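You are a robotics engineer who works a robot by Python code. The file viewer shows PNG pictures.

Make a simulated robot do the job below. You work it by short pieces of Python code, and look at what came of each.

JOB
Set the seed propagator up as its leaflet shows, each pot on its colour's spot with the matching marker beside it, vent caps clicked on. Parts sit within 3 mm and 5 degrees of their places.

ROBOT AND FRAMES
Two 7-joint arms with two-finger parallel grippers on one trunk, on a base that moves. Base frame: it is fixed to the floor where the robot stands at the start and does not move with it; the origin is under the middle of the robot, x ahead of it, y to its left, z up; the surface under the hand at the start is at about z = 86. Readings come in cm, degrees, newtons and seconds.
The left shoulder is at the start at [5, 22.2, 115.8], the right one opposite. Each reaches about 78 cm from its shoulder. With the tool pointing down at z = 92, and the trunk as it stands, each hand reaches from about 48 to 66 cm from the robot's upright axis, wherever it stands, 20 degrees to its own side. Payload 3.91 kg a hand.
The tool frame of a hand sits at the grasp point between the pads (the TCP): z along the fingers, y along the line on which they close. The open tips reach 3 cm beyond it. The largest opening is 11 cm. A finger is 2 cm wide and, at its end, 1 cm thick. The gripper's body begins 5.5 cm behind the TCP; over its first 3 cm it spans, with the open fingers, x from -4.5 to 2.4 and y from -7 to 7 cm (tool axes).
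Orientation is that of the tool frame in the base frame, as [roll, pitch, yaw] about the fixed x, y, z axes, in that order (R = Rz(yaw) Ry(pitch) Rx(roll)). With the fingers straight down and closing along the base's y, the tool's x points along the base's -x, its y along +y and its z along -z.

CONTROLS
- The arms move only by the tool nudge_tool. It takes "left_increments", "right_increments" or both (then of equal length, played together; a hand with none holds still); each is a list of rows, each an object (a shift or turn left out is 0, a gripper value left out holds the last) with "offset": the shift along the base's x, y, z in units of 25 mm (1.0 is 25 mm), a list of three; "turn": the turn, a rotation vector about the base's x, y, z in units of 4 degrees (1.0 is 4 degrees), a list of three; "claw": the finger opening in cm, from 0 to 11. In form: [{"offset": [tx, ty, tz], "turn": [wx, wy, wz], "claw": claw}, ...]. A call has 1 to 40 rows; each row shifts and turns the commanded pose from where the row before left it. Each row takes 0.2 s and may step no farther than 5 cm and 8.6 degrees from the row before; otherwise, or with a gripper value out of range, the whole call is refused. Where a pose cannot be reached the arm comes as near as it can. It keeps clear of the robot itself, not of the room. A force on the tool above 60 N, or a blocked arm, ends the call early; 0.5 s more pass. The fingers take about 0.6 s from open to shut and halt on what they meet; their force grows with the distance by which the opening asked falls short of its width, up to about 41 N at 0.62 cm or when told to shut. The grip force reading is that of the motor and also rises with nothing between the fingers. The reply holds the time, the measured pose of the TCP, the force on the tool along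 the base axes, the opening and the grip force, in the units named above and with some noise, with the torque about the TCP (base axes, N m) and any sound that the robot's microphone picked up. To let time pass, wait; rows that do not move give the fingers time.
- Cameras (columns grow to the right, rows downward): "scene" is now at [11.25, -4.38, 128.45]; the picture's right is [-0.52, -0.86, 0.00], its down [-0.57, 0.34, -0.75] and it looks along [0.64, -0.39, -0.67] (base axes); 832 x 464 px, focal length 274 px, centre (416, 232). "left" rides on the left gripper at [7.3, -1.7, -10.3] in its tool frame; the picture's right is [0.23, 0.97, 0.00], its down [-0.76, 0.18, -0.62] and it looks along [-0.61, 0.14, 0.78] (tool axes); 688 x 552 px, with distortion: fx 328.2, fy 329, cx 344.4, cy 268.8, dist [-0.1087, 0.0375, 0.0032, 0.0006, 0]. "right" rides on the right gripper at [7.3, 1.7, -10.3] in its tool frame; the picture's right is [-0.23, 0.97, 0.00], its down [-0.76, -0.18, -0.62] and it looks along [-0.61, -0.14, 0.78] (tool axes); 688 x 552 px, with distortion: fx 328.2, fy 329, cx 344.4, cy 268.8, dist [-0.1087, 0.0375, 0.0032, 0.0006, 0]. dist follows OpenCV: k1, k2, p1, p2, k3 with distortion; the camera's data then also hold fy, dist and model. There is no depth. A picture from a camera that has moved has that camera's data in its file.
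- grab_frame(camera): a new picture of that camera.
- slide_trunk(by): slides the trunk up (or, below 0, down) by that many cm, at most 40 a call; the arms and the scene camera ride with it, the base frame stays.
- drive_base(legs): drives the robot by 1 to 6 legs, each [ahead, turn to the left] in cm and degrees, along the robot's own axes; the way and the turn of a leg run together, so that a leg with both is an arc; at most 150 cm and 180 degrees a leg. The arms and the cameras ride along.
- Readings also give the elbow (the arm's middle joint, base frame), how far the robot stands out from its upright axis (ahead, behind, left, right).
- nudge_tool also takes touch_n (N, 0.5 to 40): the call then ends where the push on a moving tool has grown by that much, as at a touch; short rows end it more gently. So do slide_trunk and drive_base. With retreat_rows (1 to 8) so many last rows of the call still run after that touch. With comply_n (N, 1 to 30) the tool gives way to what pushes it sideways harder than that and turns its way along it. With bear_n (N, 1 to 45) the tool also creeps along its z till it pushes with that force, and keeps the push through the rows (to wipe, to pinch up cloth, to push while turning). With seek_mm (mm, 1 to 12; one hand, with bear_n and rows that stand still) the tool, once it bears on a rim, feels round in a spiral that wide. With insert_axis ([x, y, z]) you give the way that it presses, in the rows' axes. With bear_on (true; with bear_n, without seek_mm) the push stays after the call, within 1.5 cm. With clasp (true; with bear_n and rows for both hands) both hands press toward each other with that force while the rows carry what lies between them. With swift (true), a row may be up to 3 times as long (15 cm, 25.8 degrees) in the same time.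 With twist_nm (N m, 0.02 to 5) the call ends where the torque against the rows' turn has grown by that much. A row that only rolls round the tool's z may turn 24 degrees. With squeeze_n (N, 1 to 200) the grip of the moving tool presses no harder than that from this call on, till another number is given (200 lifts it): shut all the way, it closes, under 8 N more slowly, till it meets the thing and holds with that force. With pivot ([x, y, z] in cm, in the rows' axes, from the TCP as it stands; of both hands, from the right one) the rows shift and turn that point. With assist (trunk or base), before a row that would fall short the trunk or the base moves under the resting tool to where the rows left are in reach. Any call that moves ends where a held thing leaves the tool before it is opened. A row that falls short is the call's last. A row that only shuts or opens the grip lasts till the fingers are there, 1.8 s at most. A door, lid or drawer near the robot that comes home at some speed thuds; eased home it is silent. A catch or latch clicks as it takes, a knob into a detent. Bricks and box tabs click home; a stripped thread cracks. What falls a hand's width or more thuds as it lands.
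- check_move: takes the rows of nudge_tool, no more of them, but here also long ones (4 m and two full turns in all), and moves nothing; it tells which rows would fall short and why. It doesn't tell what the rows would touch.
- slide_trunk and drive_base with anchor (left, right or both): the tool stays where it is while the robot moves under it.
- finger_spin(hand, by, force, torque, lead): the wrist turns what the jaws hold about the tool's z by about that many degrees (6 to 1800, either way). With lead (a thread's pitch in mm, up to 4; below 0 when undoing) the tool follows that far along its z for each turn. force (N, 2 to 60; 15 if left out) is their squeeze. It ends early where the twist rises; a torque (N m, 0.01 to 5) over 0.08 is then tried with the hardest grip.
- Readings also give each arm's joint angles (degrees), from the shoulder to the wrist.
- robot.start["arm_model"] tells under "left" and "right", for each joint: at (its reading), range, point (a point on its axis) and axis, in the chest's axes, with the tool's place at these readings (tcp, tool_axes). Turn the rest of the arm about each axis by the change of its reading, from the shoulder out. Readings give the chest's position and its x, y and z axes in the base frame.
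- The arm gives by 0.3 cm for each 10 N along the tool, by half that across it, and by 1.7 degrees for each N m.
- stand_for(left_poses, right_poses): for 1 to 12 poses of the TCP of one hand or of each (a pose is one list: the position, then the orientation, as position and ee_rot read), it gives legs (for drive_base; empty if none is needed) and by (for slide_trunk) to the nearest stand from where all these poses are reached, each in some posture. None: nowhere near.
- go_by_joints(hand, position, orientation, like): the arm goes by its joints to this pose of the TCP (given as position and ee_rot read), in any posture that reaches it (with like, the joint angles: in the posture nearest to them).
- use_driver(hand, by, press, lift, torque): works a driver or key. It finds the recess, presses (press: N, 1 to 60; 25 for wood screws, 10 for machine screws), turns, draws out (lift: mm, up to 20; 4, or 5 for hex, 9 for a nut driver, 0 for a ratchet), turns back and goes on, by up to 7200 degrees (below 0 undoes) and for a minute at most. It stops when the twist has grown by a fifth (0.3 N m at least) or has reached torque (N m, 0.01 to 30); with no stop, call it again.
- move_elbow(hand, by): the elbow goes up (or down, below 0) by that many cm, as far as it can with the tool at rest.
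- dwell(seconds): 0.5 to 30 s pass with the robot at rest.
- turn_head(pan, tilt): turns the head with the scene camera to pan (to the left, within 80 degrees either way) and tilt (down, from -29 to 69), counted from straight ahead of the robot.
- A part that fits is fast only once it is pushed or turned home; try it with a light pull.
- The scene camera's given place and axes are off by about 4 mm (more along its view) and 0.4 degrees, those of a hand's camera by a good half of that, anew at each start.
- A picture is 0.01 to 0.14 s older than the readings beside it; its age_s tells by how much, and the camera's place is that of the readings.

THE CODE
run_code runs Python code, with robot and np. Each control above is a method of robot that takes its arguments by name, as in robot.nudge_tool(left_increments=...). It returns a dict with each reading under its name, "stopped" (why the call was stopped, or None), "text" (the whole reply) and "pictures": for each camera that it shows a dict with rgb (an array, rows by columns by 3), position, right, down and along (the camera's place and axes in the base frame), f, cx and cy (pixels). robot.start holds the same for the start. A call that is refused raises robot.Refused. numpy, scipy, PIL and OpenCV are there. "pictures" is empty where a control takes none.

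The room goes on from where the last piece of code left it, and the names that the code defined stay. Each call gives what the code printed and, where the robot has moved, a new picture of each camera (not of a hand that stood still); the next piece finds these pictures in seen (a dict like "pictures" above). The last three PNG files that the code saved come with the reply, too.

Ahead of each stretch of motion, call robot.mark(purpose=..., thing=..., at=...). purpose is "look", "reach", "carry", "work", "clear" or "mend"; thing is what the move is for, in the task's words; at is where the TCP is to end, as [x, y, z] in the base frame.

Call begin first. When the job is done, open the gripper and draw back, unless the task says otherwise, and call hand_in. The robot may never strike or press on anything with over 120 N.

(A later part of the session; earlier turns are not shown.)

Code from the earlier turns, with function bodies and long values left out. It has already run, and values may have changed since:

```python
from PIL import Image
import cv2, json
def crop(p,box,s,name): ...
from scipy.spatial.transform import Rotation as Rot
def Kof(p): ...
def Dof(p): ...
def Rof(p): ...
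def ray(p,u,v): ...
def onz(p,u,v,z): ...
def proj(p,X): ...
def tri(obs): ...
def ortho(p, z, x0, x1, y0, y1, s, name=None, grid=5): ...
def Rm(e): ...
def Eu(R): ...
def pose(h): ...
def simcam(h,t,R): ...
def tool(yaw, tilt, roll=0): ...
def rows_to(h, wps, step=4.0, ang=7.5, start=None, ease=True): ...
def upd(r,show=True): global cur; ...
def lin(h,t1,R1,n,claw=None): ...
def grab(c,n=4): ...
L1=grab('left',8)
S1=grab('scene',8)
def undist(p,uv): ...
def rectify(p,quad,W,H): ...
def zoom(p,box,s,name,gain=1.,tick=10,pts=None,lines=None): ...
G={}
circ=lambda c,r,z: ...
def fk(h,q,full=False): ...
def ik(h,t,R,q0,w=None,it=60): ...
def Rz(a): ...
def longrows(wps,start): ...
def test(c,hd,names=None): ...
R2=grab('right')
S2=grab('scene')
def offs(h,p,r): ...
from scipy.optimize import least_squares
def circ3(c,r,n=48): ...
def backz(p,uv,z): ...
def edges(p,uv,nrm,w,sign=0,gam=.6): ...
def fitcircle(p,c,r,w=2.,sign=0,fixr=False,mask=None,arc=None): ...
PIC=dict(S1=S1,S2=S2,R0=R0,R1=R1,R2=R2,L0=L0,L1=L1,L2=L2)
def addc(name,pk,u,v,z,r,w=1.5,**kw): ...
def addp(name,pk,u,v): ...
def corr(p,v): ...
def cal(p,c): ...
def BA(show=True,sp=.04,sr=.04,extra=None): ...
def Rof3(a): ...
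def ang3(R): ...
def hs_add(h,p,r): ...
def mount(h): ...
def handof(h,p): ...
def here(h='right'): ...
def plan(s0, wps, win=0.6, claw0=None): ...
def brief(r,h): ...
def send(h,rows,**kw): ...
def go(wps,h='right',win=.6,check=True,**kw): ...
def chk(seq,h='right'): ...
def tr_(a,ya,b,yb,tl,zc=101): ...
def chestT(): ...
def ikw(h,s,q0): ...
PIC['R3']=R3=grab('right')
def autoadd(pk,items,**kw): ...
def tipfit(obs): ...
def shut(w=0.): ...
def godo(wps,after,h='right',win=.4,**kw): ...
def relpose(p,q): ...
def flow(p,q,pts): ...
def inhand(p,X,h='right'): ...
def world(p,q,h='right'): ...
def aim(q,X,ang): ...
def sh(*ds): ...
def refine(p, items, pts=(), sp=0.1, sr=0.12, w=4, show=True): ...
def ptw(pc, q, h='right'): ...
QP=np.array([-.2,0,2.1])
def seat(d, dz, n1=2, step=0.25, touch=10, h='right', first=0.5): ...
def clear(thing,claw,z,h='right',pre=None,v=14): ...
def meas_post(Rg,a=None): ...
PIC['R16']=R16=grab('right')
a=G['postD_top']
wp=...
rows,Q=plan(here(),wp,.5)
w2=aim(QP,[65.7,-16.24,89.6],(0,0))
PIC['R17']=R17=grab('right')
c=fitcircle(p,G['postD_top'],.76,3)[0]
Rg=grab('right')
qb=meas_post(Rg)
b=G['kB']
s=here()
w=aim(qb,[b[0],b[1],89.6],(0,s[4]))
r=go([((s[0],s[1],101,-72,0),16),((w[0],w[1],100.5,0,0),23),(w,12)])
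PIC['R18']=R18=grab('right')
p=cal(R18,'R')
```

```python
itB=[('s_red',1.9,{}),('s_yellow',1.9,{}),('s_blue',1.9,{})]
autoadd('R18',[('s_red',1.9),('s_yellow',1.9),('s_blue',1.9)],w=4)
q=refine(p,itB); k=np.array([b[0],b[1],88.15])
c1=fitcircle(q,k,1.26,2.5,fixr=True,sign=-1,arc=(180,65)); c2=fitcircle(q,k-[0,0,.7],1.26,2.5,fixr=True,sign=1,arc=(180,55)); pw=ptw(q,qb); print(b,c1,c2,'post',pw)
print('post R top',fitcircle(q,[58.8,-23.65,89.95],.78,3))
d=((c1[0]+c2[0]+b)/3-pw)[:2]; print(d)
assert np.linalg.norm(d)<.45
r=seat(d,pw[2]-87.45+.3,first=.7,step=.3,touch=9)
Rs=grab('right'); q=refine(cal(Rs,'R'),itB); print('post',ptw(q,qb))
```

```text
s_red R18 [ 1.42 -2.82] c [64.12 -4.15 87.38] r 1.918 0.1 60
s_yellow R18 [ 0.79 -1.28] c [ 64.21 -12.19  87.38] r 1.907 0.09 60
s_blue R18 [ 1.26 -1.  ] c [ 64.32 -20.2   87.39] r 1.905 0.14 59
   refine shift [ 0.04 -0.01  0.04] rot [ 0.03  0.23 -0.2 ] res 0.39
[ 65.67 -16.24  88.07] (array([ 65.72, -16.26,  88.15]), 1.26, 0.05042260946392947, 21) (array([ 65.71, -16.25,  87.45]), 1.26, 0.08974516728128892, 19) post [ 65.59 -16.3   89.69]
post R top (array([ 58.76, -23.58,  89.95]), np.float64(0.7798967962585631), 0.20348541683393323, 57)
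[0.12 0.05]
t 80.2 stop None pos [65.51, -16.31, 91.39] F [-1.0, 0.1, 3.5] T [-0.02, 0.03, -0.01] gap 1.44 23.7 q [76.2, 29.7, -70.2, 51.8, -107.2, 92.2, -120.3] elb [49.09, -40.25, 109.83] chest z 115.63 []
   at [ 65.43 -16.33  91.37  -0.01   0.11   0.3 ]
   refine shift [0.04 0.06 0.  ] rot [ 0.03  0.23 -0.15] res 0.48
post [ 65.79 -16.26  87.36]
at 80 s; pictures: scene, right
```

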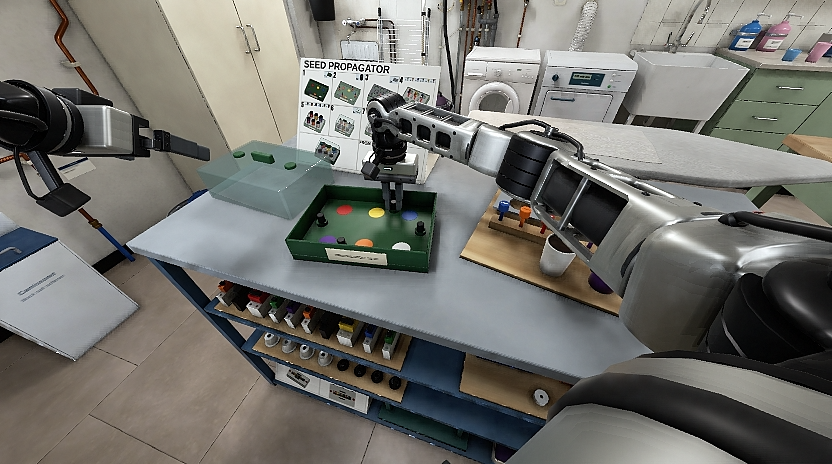

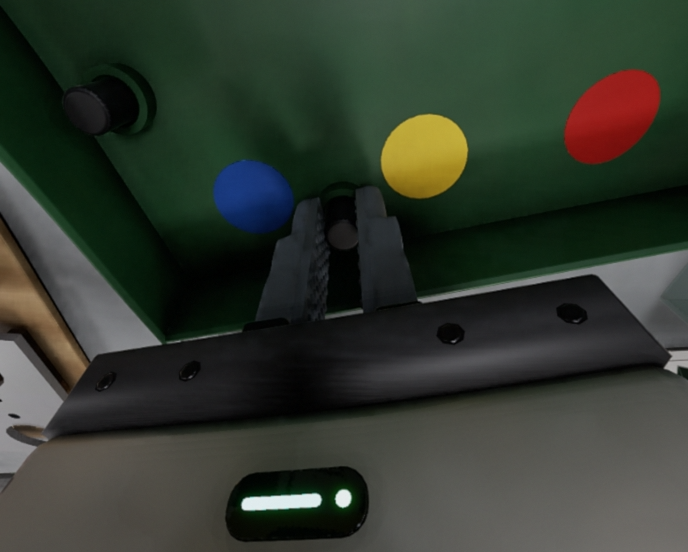

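```python
r=clear('fourth post',2.7,99,pre=(0,0,.12))
PIC['R19']=R19=grab('right')
autoadd('R19',[('s_red',1.9),('s_yellow',1.9),('s_blue',1.9)],w=4)
for pk in ('S0',):
    pass
BA(False,sp=.09,sr=.08)
def fitrigid(loc,W):
    loc=np.array(loc,float);W=np.array(W)[:,:2]; a=loc-loc.mean(0);b=W-W.mean(0)
    th=np.arctan2((a[:,0]*b[:,1]-a[:,1]*b[:,0]).sum(),(a*b).sum()); R=np.array([[np.cos(th),-np.sin(th)],[np.sin(th),np.cos(th)]])
    c=W.mean(0)-R@loc.mean(0); return c,np.degrees(th),(W-c)@R
PL={'H_fl':(-5.6,8),'H_fm':(-5.6,0),'H_fr':(-5.6,-8),'H_bL':(5.6,8),'H_bm':(5.6,0),'H_bl':(5.6,-8),'h1':(-1.4,8),'h2':(1.4,8),'h3':(-1.4,0),'h4':(1.4,0),'h5':(-1.4,-8),'h6':(1.4,-8)}
pcn,pyaw,loc=fitrigid(list(PL.values()),[G[n] for n in PL]); print(pcn,pyaw,G['h1'][2]);print(loc)
TL={'s_purple':(-5.6,8),'s_orange':(-5.6,0),'s_white':(-5.6,-8),'s_red':(5.6,8),'s_yellow':(5.6,0),'s_blue':(5.6,-8)}
tcn,tyaw,loc=fitrigid(list(TL.values()),[G[n] for n in TL]); print(tcn,tyaw,G['s_red'][2]);print(loc)
print([ (n,(Rz(-tyaw)@(G[n]-np.r_[tcn,0])).round(2)) for n in ('tFL','tFR','tBL','tBR','kL','kR','kB')])
def orthoL(p,c,yaw,z,hx,hy,s,name=None,gain=1.4):
    H=int(2*hx*s);W=int(2*hy*s); xs=hx-(np.arange(H)+.5)/s; ys=hy-(np.arange(W)+.5)/s; XX,YY=np.meshgrid(xs,ys,indexing='ij')
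    X=np.stack([XX.ravel(),YY.ravel(),np.zeros(XX.size)],1)@Rz(yaw).T+[c[0],c[1],z]
    uv=proj(p,X).astype(np.float32); im=cv2.remap(p['rgb'],uv[:,0].reshape(H,W),uv[:,1].reshape(H,W),cv2.INTER_CUBIC); im=(255*(im/255.)**(1/gain)).astype(np.uint8)
    ov=im.copy()
    for x in range(-int(hx),int(hx)+1):
        r_=int((hx-x)*s); cv2.line(ov,(0,r_),(W,r_),(255,255,0),1); 
        if x%2==0: cv2.putText(im,str(x),(2,r_-2),0,.4,(255,0,0),1);cv2.putText(ov,str(x),(2,r_-2),0,.4,(255,0,0),1)
    for y in range(-int(hy),int(hy)+1):
        c_=int((hy-y)*s); cv2.line(ov,(c_,0),(c_,H),(255,255,0),1)
        if y%2==0: cv2.putText(im,str(y),(c_+2,12),0,.4,(255,0,0),1);cv2.putText(ov,str(y),(c_+2,12),0,.4,(255,0,0),1)
    im=cv2.addWeighted(ov,.25,im,.75,0)
    if name: Image.fromarray(im).save(name)
    return im
zp=G['h1'][2]
orthoL(cal(R2,'R'),pcn,pyaw,zp,13,16,36,'a.png');orthoL(cal(S2,'S'),pcn,pyaw,zp,13,16,36,'b.png',1.1)
zoom(L1,(0,20,180,140),7,'c.png',1.6)
```

```text
t 82.2 stop None pos [65.22, -16.19, 98.93] F [0.4, 0.2, 0.1] T [-0.03, 0.0, -0.01] gap 2.65 0.1 q [83.4, 30.3, -69.2, 53.4, -105.1, 100.1, -119.3] elb [49.72, -40.2, 113.28] chest z 115.62 []
   at [ 65.33 -16.34  98.88   0.08   0.01   0.35]
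s_red R19 [ 0.29 -1.65] c [64.15 -4.19 87.38] r 1.934 0.08 60
s_yellow R19 [-0.84 -0.29] c [ 64.24 -12.28  87.38] r 1.925 0.06 60
s_blue R19 [-1.03  0.07] c [ 64.35 -20.36  87.39] r 1.927 0.09 60
cost 80.8 {'S': array([ 0.11, -0.03,  0.24,  0.48, -0.21, -0.49]), 'R': array([ 0.07,  0.19,  0.4 , -0.14, -0.1 , -0.03]), 'L': array([ 0.39,  0.06, -0.26, -0.05, -0.23,  0.08])} sdR [0.06 0.08 0.11 0.12 0.09 0.08]
L0 [ 0.03  0.02 -0.02  0.   -0.02  0.01] rms 0.21 []
L1 [ 0.01 -0.01 -0.01 -0.01 -0.   -0.  ] rms 0.01 []
R0 [-0.    0.06 -0.    0.03  0.   -0.01] rms 0.08 []
R1 [ 0.06  0.03 -0.09 -0.05  0.1   0.03] rms 0.31 []
R11 [-0.05 -0.11  0.13 -0.01  0.    0.02] rms 0.14 []
R12 [ 0.03 -0.06  0.02 -0.02 -0.02 -0.04] rms 0.28 []
R13 [ 0.01  0.   -0.14 -0.01  0.01  0.02] rms 0.12 []
R14 [ 0.02  0.   -0.03  0.05 -0.    0.  ] rms 0.22 []
R15 [-0.    0.02  0.01  0.    0.   -0.  ] rms 0.01 []
R16 [-0.04 -0.03  0.03 -0.01  0.02 -0.  ] rms 0.08 []
R17 [ 0.02  0.02  0.01  0.01 -0.01 -0.  ] rms 0.02 []
R18 [-0.07  0.04 -0.03  0.01  0.02 -0.  ] rms 0.04 []
R19 [ 0.03 -0.05  0.07 -0.   -0.    0.  ] rms 0.07 []
R2 [-0.02  0.01  0.01  0.04 -0.04 -0.  ] rms 0.27 []
R3 [-0.05 -0.01  0.01 -0.03 -0.04 -0.01] rms 0.09 []
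R5 [ 0.01  0.14  0.02  0.02  0.01 -0.04] rms 0.06 []
R6 [-0.04  0.01  0.06 -0.02 -0.03  0.02] rms 0.21 []
R7 [ 0.11 -0.04 -0.05 -0.01 -0.02  0.01] rms 0.14 []
S1 [-0.02 -0.02  0.03  0.01  0.03 -0.01] rms 0.26 []
S2 [ 0.03  0.02 -0.02  0.01 -0.04 -0.01] rms 0.29 []
[ 73.67 -55.73] -20.115852287167662 88.48075309310624
[[-5.6   8.02]
 [-5.58 -0.02]
 [-5.57 -8.01]
 [ 5.58  8.01]
 [ 5.61  0.  ]
 [ 5.57 -8.01]
 [-1.39  8.01]
 [ 1.39  8.03]
 [-1.38  0.  ]
 [ 1.39 -0.01]
 [-1.41 -8.01]
 [ 1.39 -8.02]]
[ 58.63 -12.36] 0.7154347934980329 87.4285774168001
[[-5.62  8.04]
 [-5.64 -0.  ]
 [-5.62 -8.04]
 [ 5.63  8.03]
 [ 5.62  0.  ]
 [ 5.62 -8.02]]
[('tFL', array([-10.01,  14.03,  91.37])), ('tFR', array([-10.02, -13.96,  91.4 ])), ('tBL', array([10.04, 14.  , 91.38])), ('tBR', array([ 10.09, -13.92,  91.38])), ('kL', array([-0.06, 11.34, 88.07])), ('kR', array([  0.02, -11.31,  88.06])), ('kB', array([ 7.01, -4.01, 88.08]))]
at 82 s; pictures: scene, right, a.png, b.png, c.png
```

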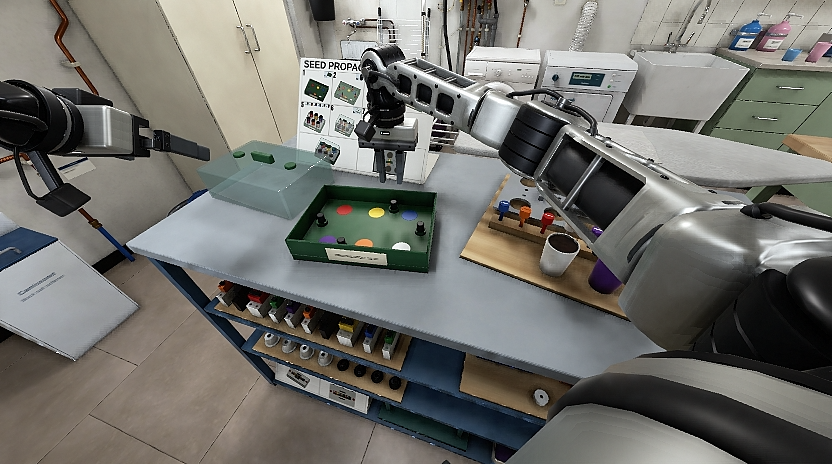

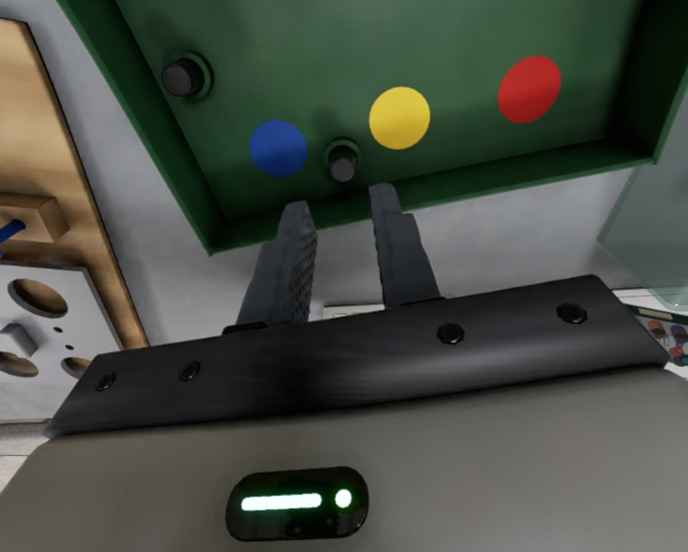

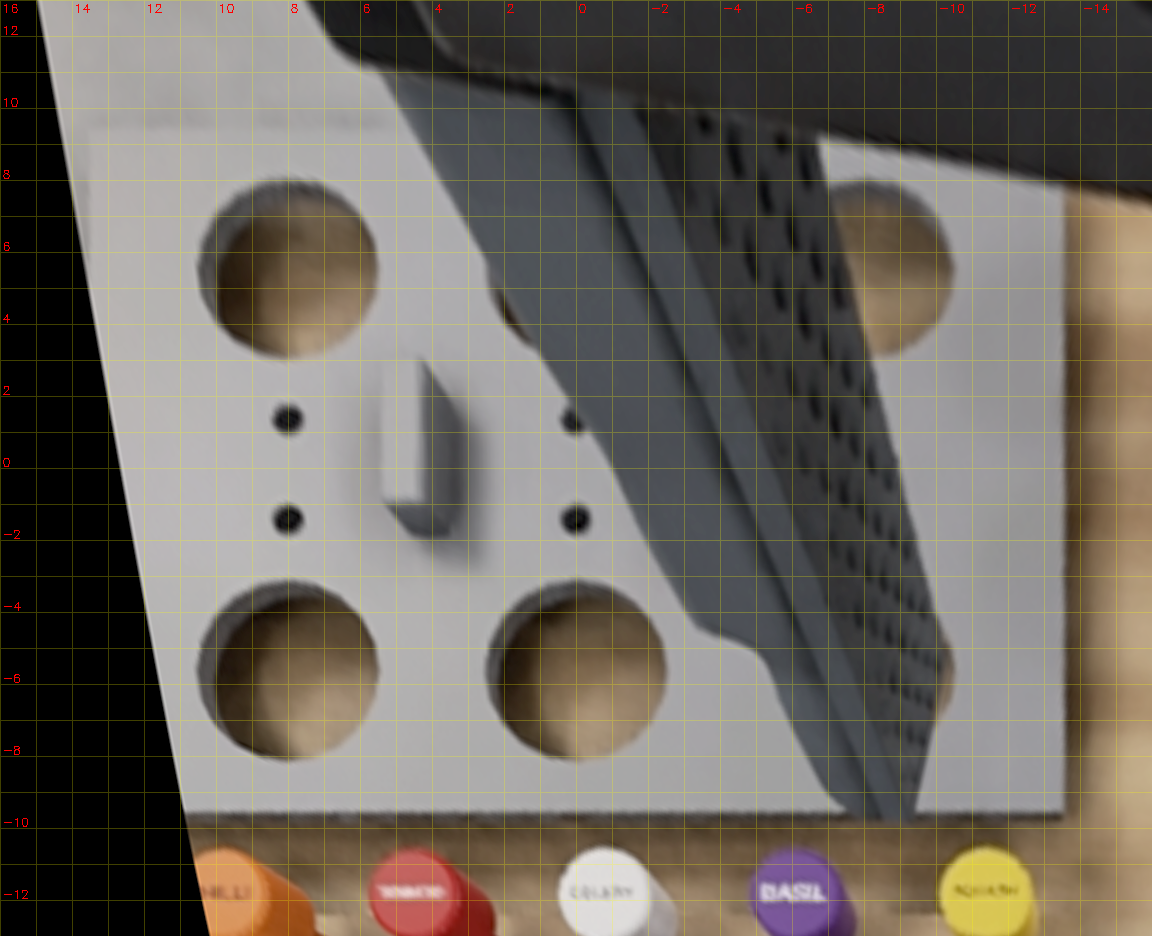

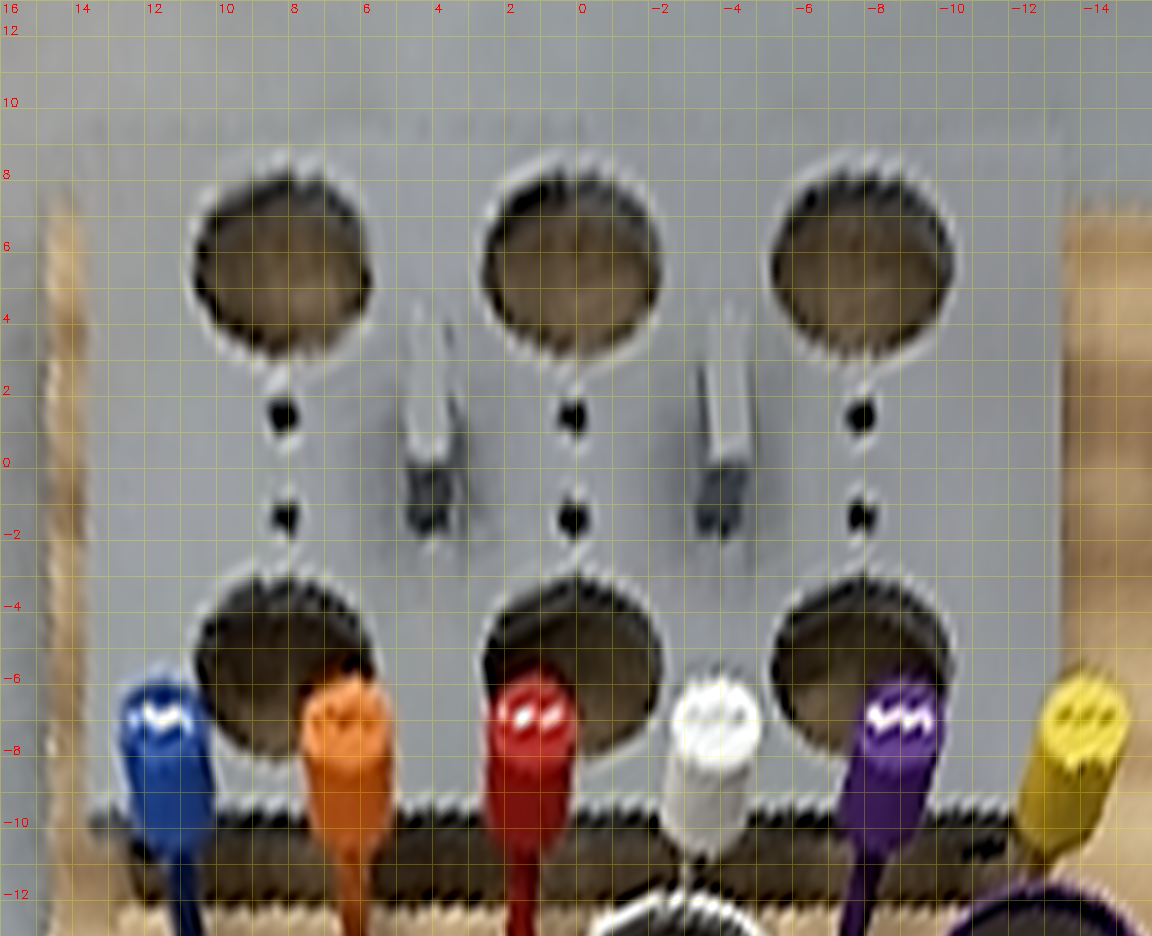

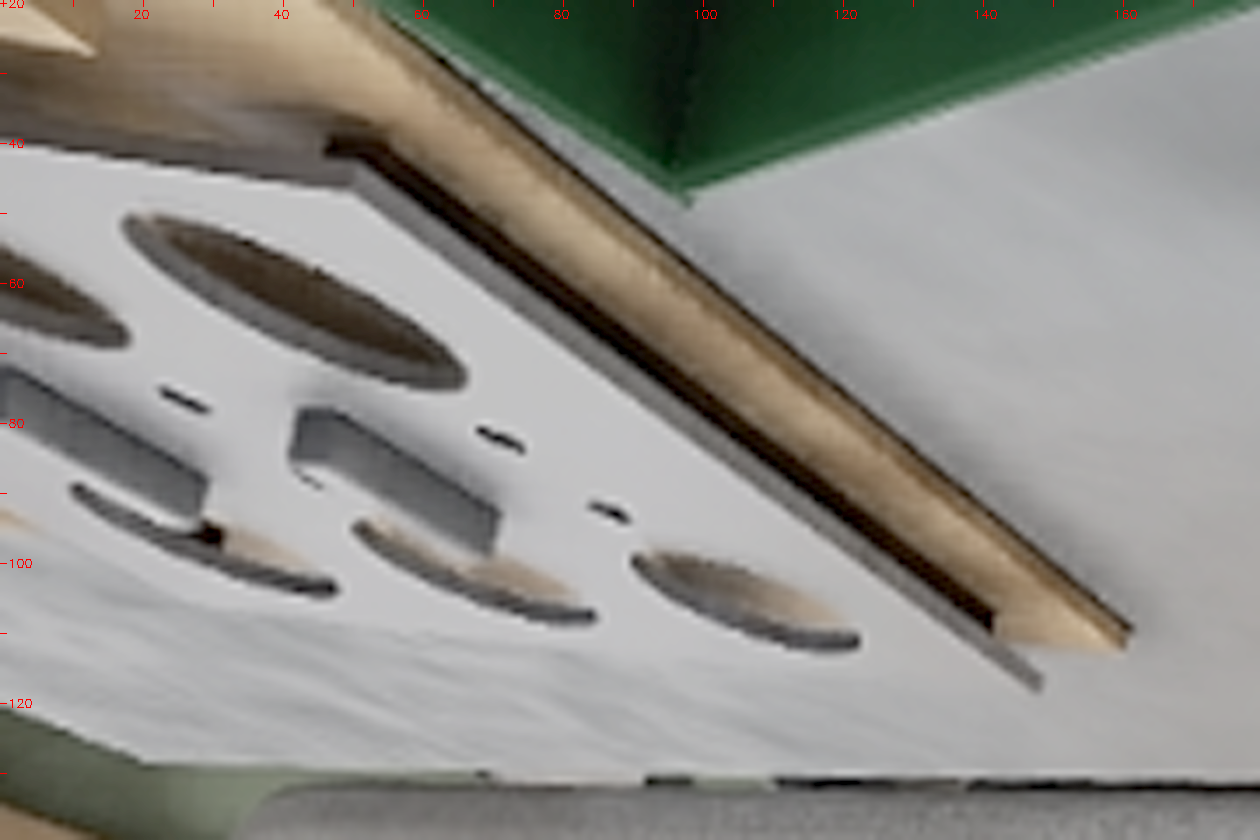

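```python
print('leaflet corner',tri([(cal(S2,'S'),423.5,184),(cal(S1,'S'),341.3,183)]))
print('rib',tri([(cal(R2,'R'),603,194),(cal(L1,'L'),41,85.5)]))
pc=cal(R3,'R'); t,R=handof('right',R3)
print(tipfit([(219.3,220.3,-5.505),(299.2,201.7,-1.615)]),tipfit([(236.5,252.5,-5.505),(311.5,237,-1.615)]),tipfit([(467,165,5.505),(375,185.5,1.615)]))
w=aim(np.array([-.17,0,0]),[pcn[0],pcn[1],zp+3.2],(pyaw,0)); print(np.array(w))
wp=[((68,-36,101,-10,0),22,10.2),((w[0],w[1],99.5,pyaw,0),20,10.2),((w[0],w[1],94.5,pyaw,0),12,10.2),(w,7,10.2)]
rows,Q=plan(here(),wp,.5); print(len(rows),robot.check_move(right_increments=rows)['text'])
print(chk([x[0] for x in wp]+[(w[0],w[1],100.5,pyaw,0),(63,-38,100.5,-6,0),(58.5,-12.4,100,tyaw,0),(58.5,-12.4,93.5,tyaw,0)]))
```

```text
leaflet corner (array([ 80.09, -21.58,  86.19]), [0.13, 0.13])
rib (array([ 72.94, -52.01,  90.02]), [0.0, 0.0])
[ 0.84 -0.06  2.97] [-1.08 -0.07  3.03] [0.91 0.09 2.92]
[ 73.51 -55.67  91.68 -20.12   0.     0.  ]
17 every row is in reach
every row is in reach
at 82 s; pictures: scene
```

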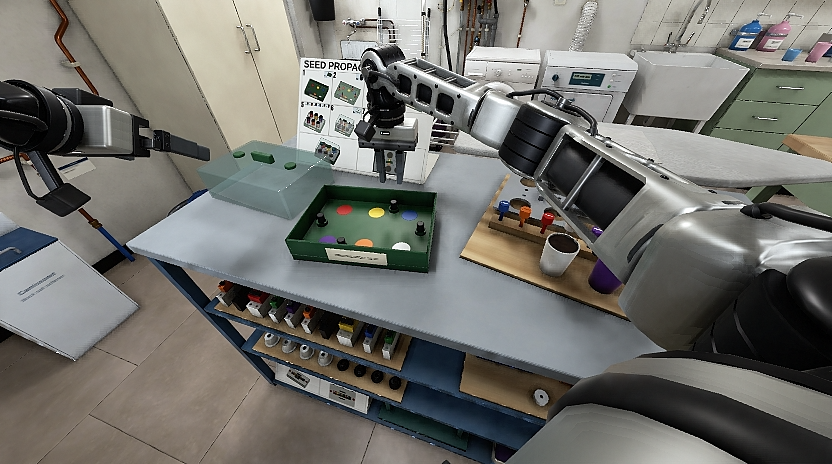

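```python
QP=np.array([-.11,0,2.1])
w=aim(np.array([-.11,0,0]),[pcn[0],pcn[1],zp+3.27],(pyaw,0))
wp=[((68,-36,101,-10,0),22,10.2),((w[0],w[1],99.5,pyaw,0),20,10.2),((w[0],w[1],94.5,pyaw,0),12,10.2),(w,7,10.2)]
robot.mark(purpose='reach',thing='grey plate by its two ribs',at=list(w[:3]))
r=go(wp,win=.5)
PIC['R20']=R20=grab('right');p=cal(R20,'R')
def PW(loc,c,yaw,z): return np.array([c[0],c[1],z])+Rz(yaw)@np.r_[loc[:2],0]
ribs=lambda c,yaw,z:[np.array([PW(np.array(v),c,yaw,z) for v in [(-2,s*3.3),(2,s*3.3),(2,s*4.3),(-2,s*4.3),(-2,s*3.3)]]) for s in (1,-1)]
zoom(p,(0,0,688,350),2,'a.png',1.5,20,lines=[circ3(PW(np.array(v),pcn,pyaw,zp),2.5 if abs(v[0])>2 else .4) for v in PL.values()]+ribs(pcn,pyaw,zp+1.5))
```

```text
t 86.1 stop None pos [73.54, -55.76, 91.72] F [0.2, -0.4, -0.1] T [-0.04, 0.01, 0.0] gap 10.15 0.0 q [65.4, 75.2, -65.6, 55.0, -95.3, 87.2, -141.2] elb [45.84, -62.99, 112.52] chest z 115.62 []
   at [ 73.58 -55.77  91.64 -20.04  -0.17  -0.21]
at 86 s; pictures: scene, right, a.png
```

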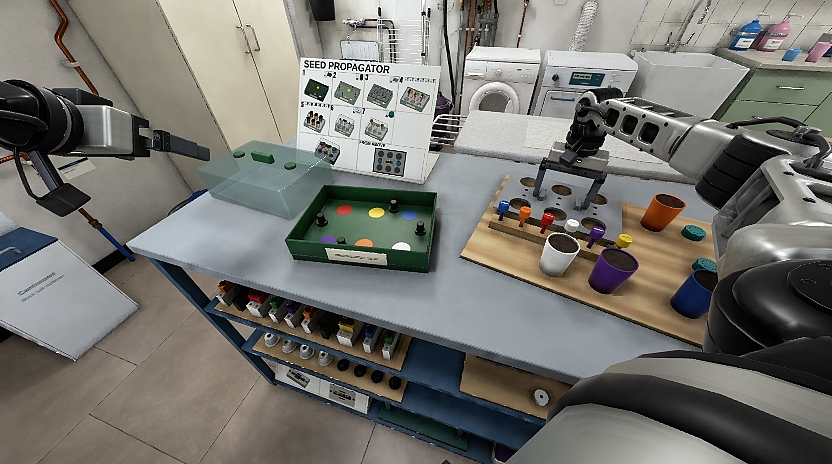

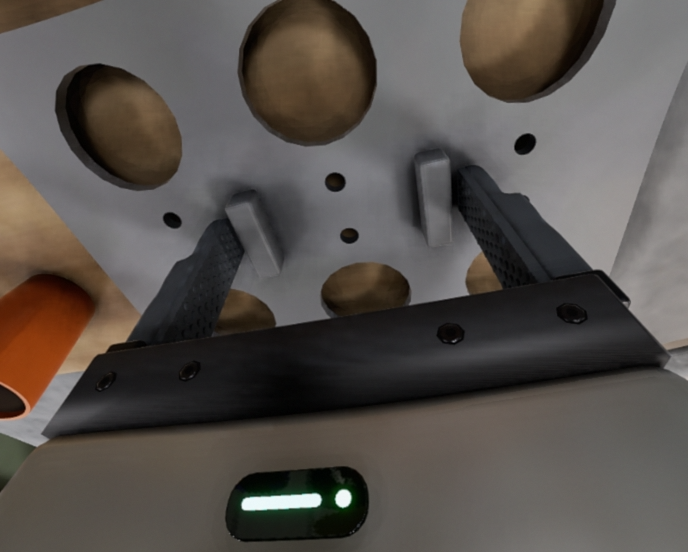

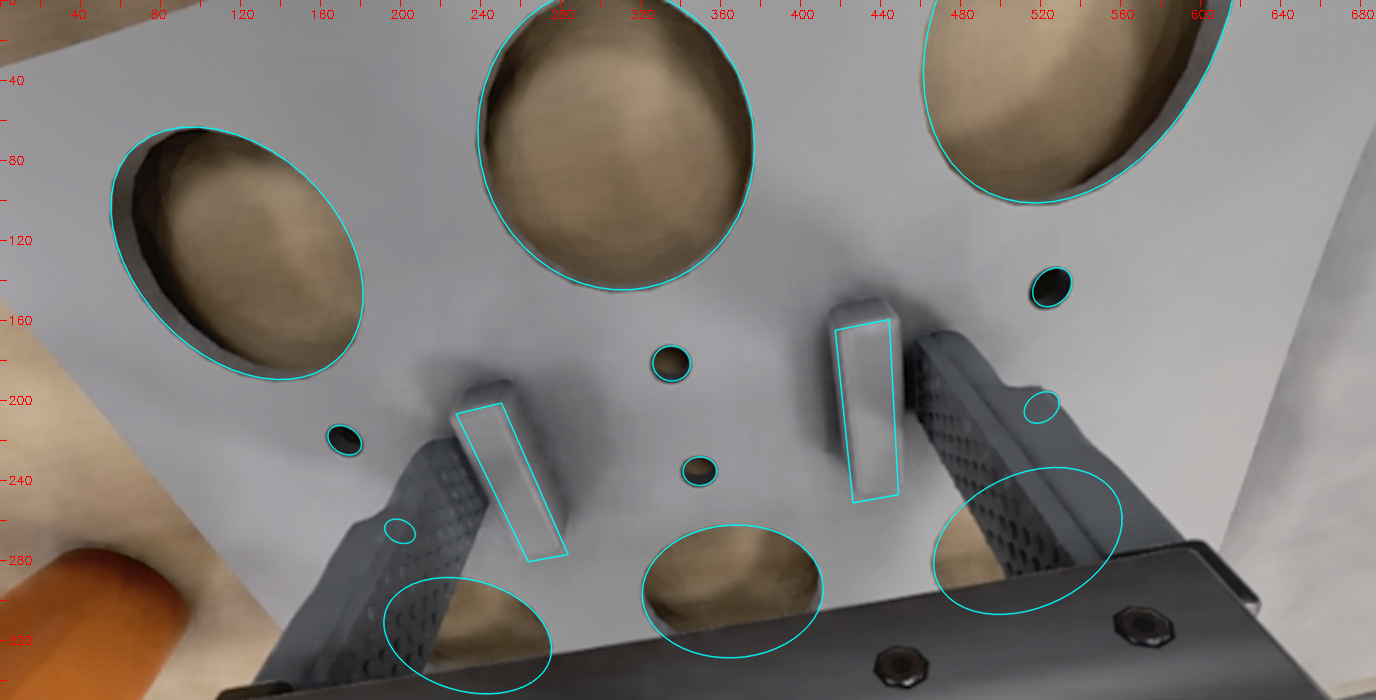

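```python
autoadd('R20',[('H_fr',2.5),('H_fm',2.5),('h1',.42),('h3',.42),('h4',.42),('h5',.42)],w=3)
r=send('right',shut(),squeeze_n=35)
BA(False,sp=.09,sr=.08); zp=G['h1'][2]; pcn,pyaw,loc=fitrigid(list(PL.values()),[G[n] for n in PL]); tcn,tyaw,loc=fitrigid(list(TL.values()),[G[n] for n in TL]); print(pcn,pyaw,zp,tcn,tyaw,G['s_red'][2])
Rg=grab('right'); p=cal(Rg,'R')
def plate_pnp(p,c,R,names,w=4,show=True):
    # full pose of the plate (centre c on its top face, rotation R) from its holes
    X=[];U=[]
    for n in names:
        l=np.r_[PL[n],0]; x=c+R@l; cc,rr,m,k=fitcircle(p,x,2.5 if abs(l[0])>2 else .42,w); X.append(l);U.append(proj(p,cc)[0])
    X=np.array(X);U=np.array(U)
    f=lambda v:np.r_[((proj(p,c+v[:3]+X@(Rot.from_rotvec(v[3:],degrees=True).as_matrix()@R).T)-U)/.2).ravel(),v[3:5]/.6]
    s=least_squares(f,np.zeros(6),loss='soft_l1',f_scale=2); R2_=Rot.from_rotvec(s.x[3:],degrees=True).as_matrix()@R
    if show: print('plate',c+s.x[:3],Rot.from_matrix(R2_).as_euler('ZYX',degrees=True),'res',np.abs(s.fun[:-2]*.2).max().round(2))
    return c+s.x[:3],R2_
c0,Rp0=plate_pnp(p,np.r_[pcn,zp],Rz(pyaw),['H_fr','H_fm','h1','h3','h4','h5'])
t,R=handof('right',Rg); qpl=R.T@(c0-t); Rpl=R.T@Rp0; print(qpl)
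```

```text
H_fr R20 [-0.13  0.11] c [ 65.68 -61.34  88.48] r 2.513 0.16 60
H_fm R20 [-0.38  0.61] c [ 68.43 -53.85  88.48] r 2.512 0.21 50
h1 R20 [-1.21  0.47] c [ 75.11 -47.78  88.48] r 0.428 0.14 60
h3 R20 [-0.82  0.2 ] c [ 72.36 -55.29  88.47] r 0.43 0.04 60
h4 R20 [-0.43  0.42] c [ 74.98 -56.25  88.48] r 0.429 0.08 60
h5 R20 [0.23 0.52] c [ 69.62 -62.78  88.48] r 0.425 0.07 60
t 86.8 stop None pos [73.55, -55.77, 91.7] F [-0.2, 0.3, -0.6] T [0.0, 0.05, 0.02] gap 9.14 32.4 q [65.4, 75.2, -65.6, 55.0, -95.3, 87.2, -141.3] elb [45.84, -62.99, 112.52] chest z 115.62 []
   at [ 73.59 -55.78  91.62 -20.04  -0.17  -0.19]
cost 81.2 {'S': array([ 0.1 , -0.03,  0.24,  0.48, -0.21, -0.49]), 'R': array([ 0.07,  0.19,  0.4 , -0.14, -0.09, -0.03]), 'L': array([ 0.39,  0.05, -0.26, -0.05, -0.23,  0.08])} sdR [0.05 0.08 0.11 0.11 0.08 0.08]
L0 [ 0.03  0.02 -0.01  0.   -0.02  0.01] rms 0.21 []
L1 [ 0.01 -0.01 -0.01 -0.01 -0.   -0.  ] rms 0.01 []
R0 [-0.    0.06 -0.    0.03  0.   -0.01] rms 0.08 []
R1 [ 0.06  0.03 -0.08 -0.05  0.1   0.03] rms 0.31 []
R11 [-0.05 -0.11  0.13 -0.01  0.    0.02] rms 0.14 []
R12 [ 0.02 -0.06  0.02 -0.02 -0.02 -0.04] rms 0.29 []
R13 [ 0.01  0.   -0.14 -0.01  0.01  0.02] rms 0.12 []
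R14 [ 0.02  0.   -0.03  0.05 -0.    0.  ] rms 0.22 []
R15 [-0.    0.02  0.    0.    0.   -0.  ] rms 0.01 []
R16 [-0.04 -0.04  0.03 -0.01  0.02 -0.  ] rms 0.07 []
R17 [ 0.02  0.02  0.01  0.01 -0.01 -0.  ] rms 0.02 []
R18 [-0.08  0.04 -0.03  0.01  0.02 -0.  ] rms 0.04 []
R19 [ 0.03 -0.05  0.07 -0.   -0.    0.  ] rms 0.07 []
R2 [-0.02  0.01  0.02  0.04 -0.03 -0.01] rms 0.27 []
R20 [ 0.02  0.   -0.02 -0.   -0.01  0.01] rms 0.03 []
R3 [-0.06 -0.01  0.02 -0.03 -0.03 -0.02] rms 0.09 []
R5 [ 0.01  0.14  0.02  0.02  0.01 -0.04] rms 0.06 []
R6 [-0.04  0.01  0.06 -0.02 -0.03  0.02] rms 0.21 []
R7 [ 0.11 -0.04 -0.05 -0.01 -0.02  0.01] rms 0.13 []
S1 [-0.02 -0.02  0.03  0.01  0.03 -0.  ] rms 0.26 []
S2 [ 0.03  0.02 -0.02  0.01 -0.04 -0.01] rms 0.29 []
[ 73.68 -55.75] -20.114843235405772 88.46245782923897 [ 58.63 -12.36] 0.710213151698947 87.42324545766371
plate [ 73.67 -55.81  88.43] [-20.09   0.12   0.08] res 0.11
[-0.1   0.01  3.19]
at 87 s; pictures: scene, right
```

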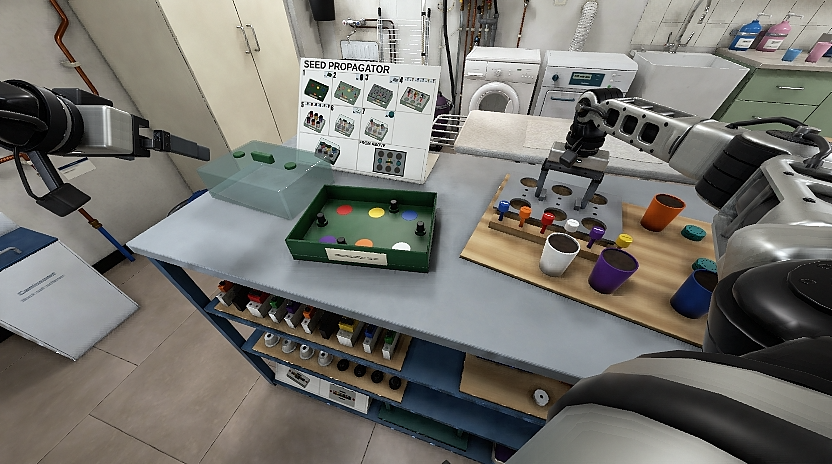

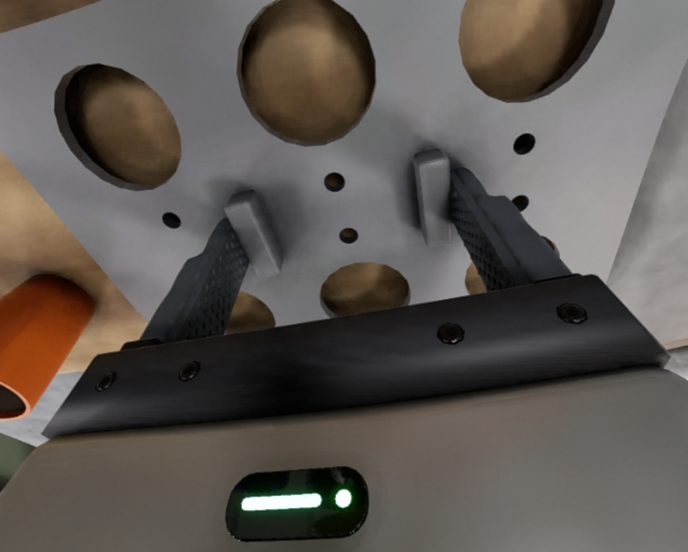

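```python
def aimR(q,Rin,X,Rw):
    R=Rw@Rin.T; return tuple(np.array(X,float)-R@q)+tuple(ang3(R))
s=here(); w=aimR(qpl,Rpl,[tcn[0],tcn[1],93.0],Rz(tyaw)); print(np.array(w))
robot.mark(purpose='carry',thing='grey plate onto the posts in the tray',at=[w[0],w[1],93.6])
r=go([((s[0],s[1],100.5,*s[3:]),10),((63,-38,100.5,-7,0),17),((w[0],w[1],100,*w[3:]),17),(w,7)],win=.7)
PIC['R21']=R21=grab('right');p=cal(R21,'R')
t,R=handof('right',R21)
c1,Rp1=plate_pnp(p,t+R@qpl,R@Rpl,['H_fr','H_fm','h1','h3','h4','h5'])
rect=lambda c,R,hx,hy:np.array([c+R@np.array([a,b,0]) for a,b in [(-hx,y) for y in np.linspace(-hy,hy,15)]+[(x,hy) for x in np.linspace(-hx,hx,15)]+[(hx,y) for y in np.linspace(hy,-hy,15)]+[(x,-hy) for x in np.linspace(hx,-hx,15)]])
zoom(p,(0,0,688,350),2,'a.png',1.5,20,lines=[rect(c1,Rp1,9.5,13.5),rect(np.r_[tcn,91.38],Rz(tyaw),9.7,13.7)]+[circ3(G[n],1.9) for n in TL])
S5=grab('scene'); zoom(cal(S5,'S'),(270,150,460,290),7,'b.png',1.3,lines=[])
```

```text
[ 58.53 -12.35  96.19   0.76  -0.05  -0.26]
t 92.1 stop None pos [58.64, -12.06, 96.26] F [0.3, -0.6, -2.2] T [0.0, 0.01, 0.05] gap 9.14 32.8 q [79.7, 27.8, -70.7, 65.3, -104.6, 99.1, -105.9] elb [49.2, -39.04, 111.02] chest z 115.32 []
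   at [ 58.62 -12.09  96.25   0.75   0.18   0.03]
plate [ 58.74 -12.08  93.05] [ 0.69 -0.1   0.24] res 0.2
at 92 s; pictures: scene, right, a.png, b.png
```

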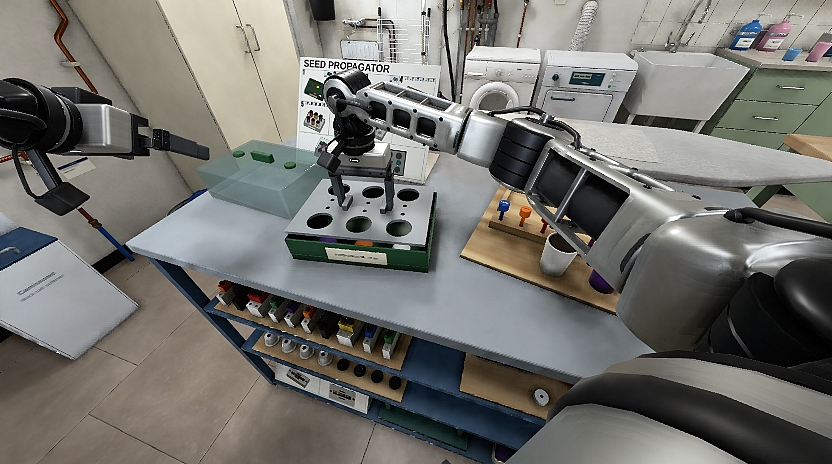

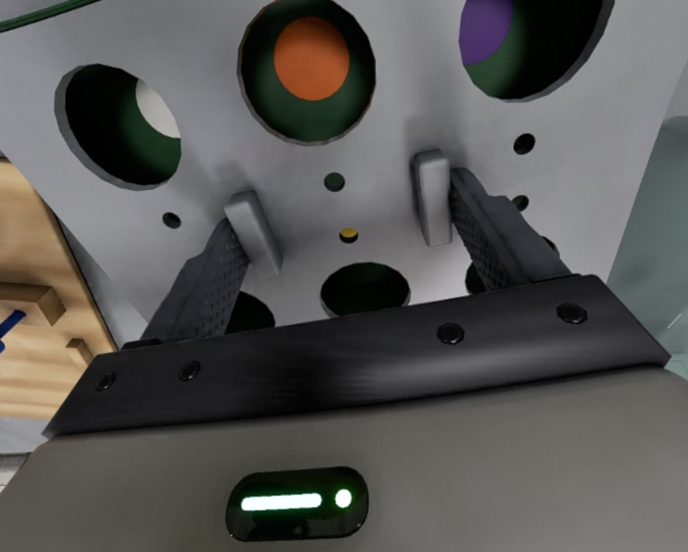

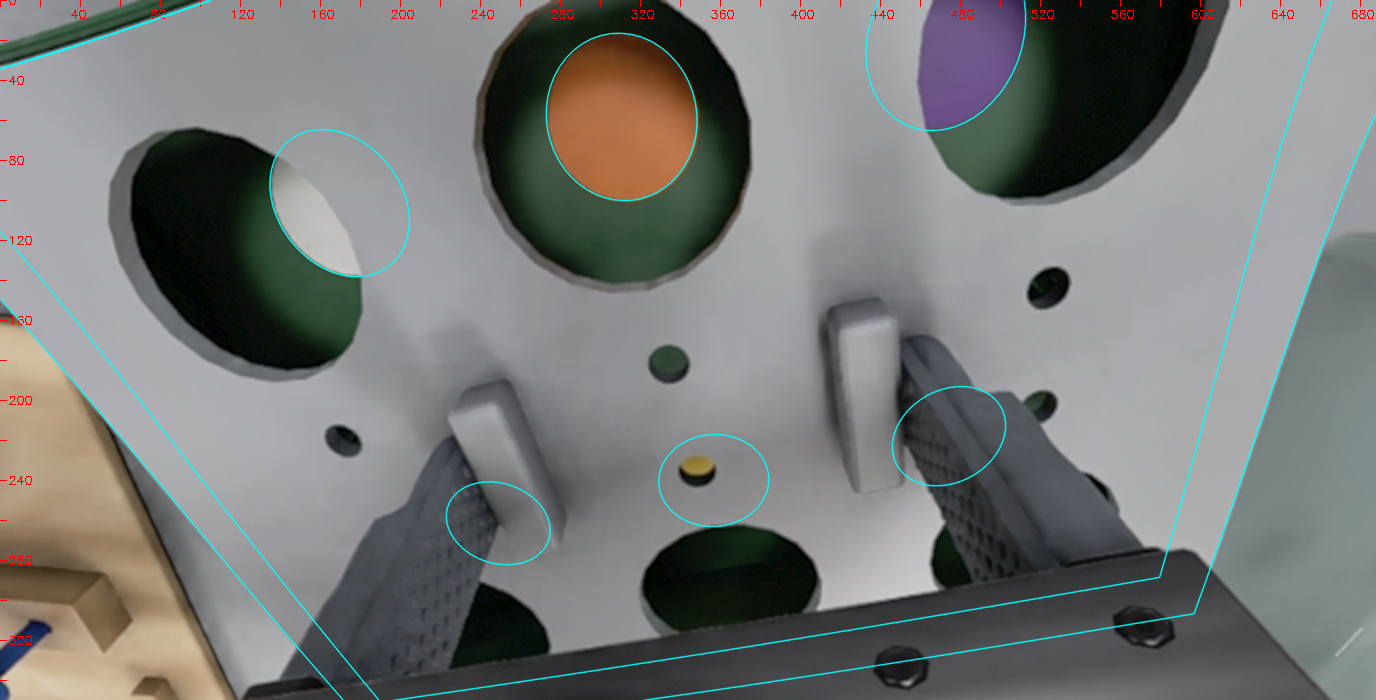

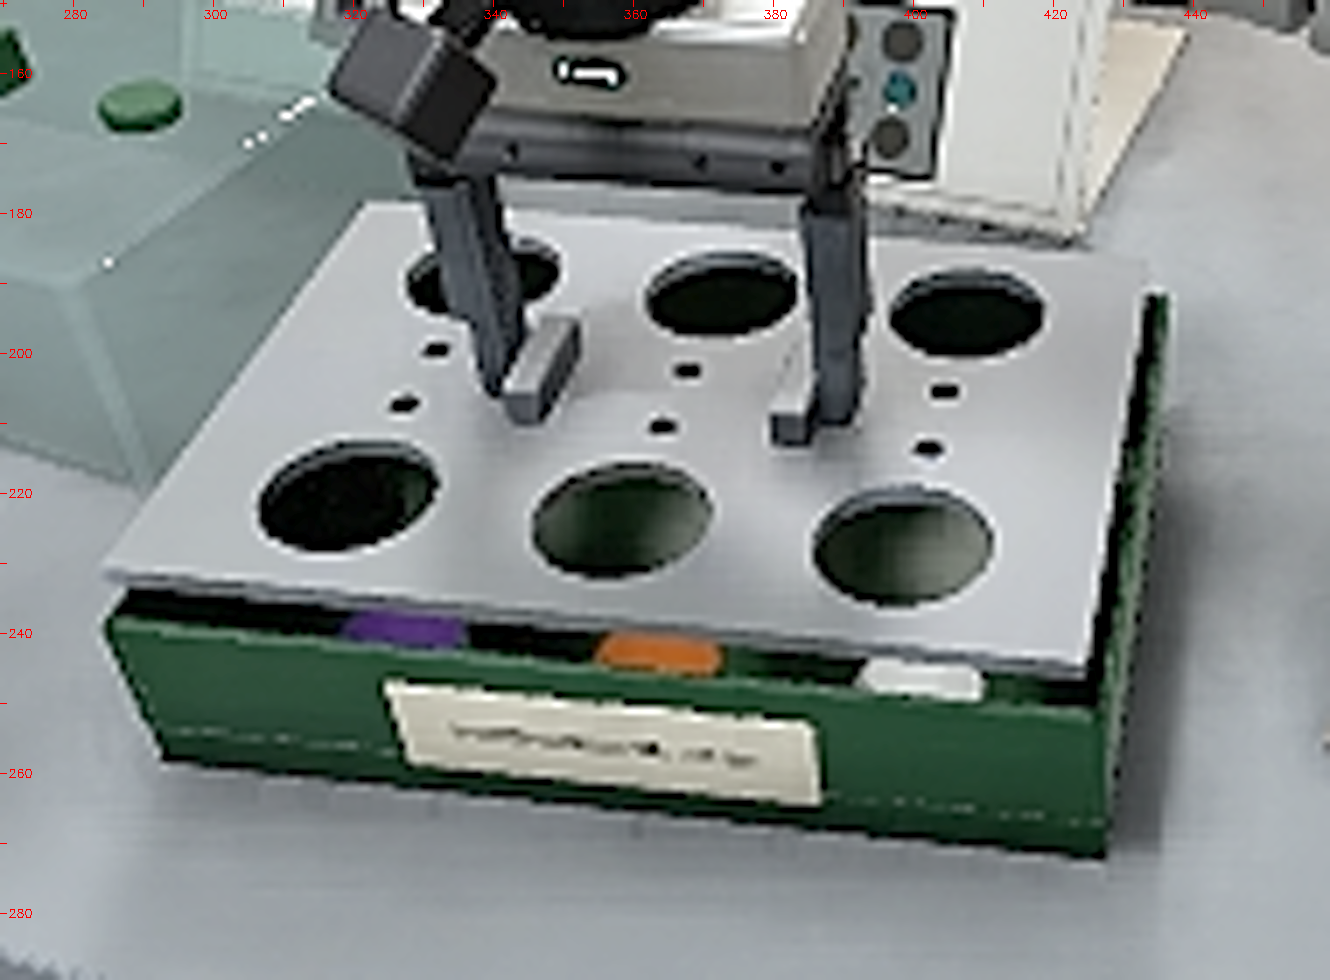

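```python
itP=[('s_orange',1.92,{}),('s_white',1.92,dict(fixr=True,arc=(-70,55),sign=-1)),('s_purple',1.92,dict(fixr=True,arc=(45,45)))]
q=refine(p,itP,w=3)
c1,Rp1=plate_pnp(q,c1,Rp1,['H_fr','H_fm','h1','h3','h4','h5'])
d=tcn-c1[:2]; print(d)
assert np.linalg.norm(d)<.5
r=seat(d,c1[2]-90.43+.35,first=.7,step=.3,touch=7,n1=3)
Rs=grab('right'); q=refine(cal(Rs,'R'),itP[:1],w=3); t,R=handof('right',Rs)
c2,Rp2=plate_pnp(q,t+R@qpl,R@Rpl,['H_fr','H_fm','h1','h3','h4','h5'])
```

```text
refine shift [ 0.01 -0.03  0.11] rot [-0.    0.03 -0.15] res 0.61
plate [ 58.75 -12.11  93.15] [ 0.54 -0.1   0.3 ] res 0.19
[-0.12 -0.25]
t 94.0 stop stopped in row 7 (right hand): the force on the tool changed by as much as was asked; the commanded pose now lies on the row's line, as far along as the tool got pos [58.44, -12.57, 95.23] F [-0.9, 0.7, -1.4] T [-0.18, -0.08, 0.01] gap 9.14 32.7 q [78.7, 28.5, -71.1, 66.2, -104.7, 98.7, -105.4] elb [49.51, -39.39, 110.69] chest z 115.32 ["stopped in row 7 (right hand): the force on the tool changed by as much as was asked; the commanded pose now lies on the row's line, as far along as the tool got"]
   at [ 58.39 -12.7   95.27   0.5   -0.13  -0.66]
   refine shift [-0.    0.06 -0.01] rot [-0.01 -0.02 -0.01] res 0.01
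plate [ 58.49 -12.67  92.07] [ 0.45  0.25 -0.43] res 0.16
at 94 s; pictures: scene, right
```

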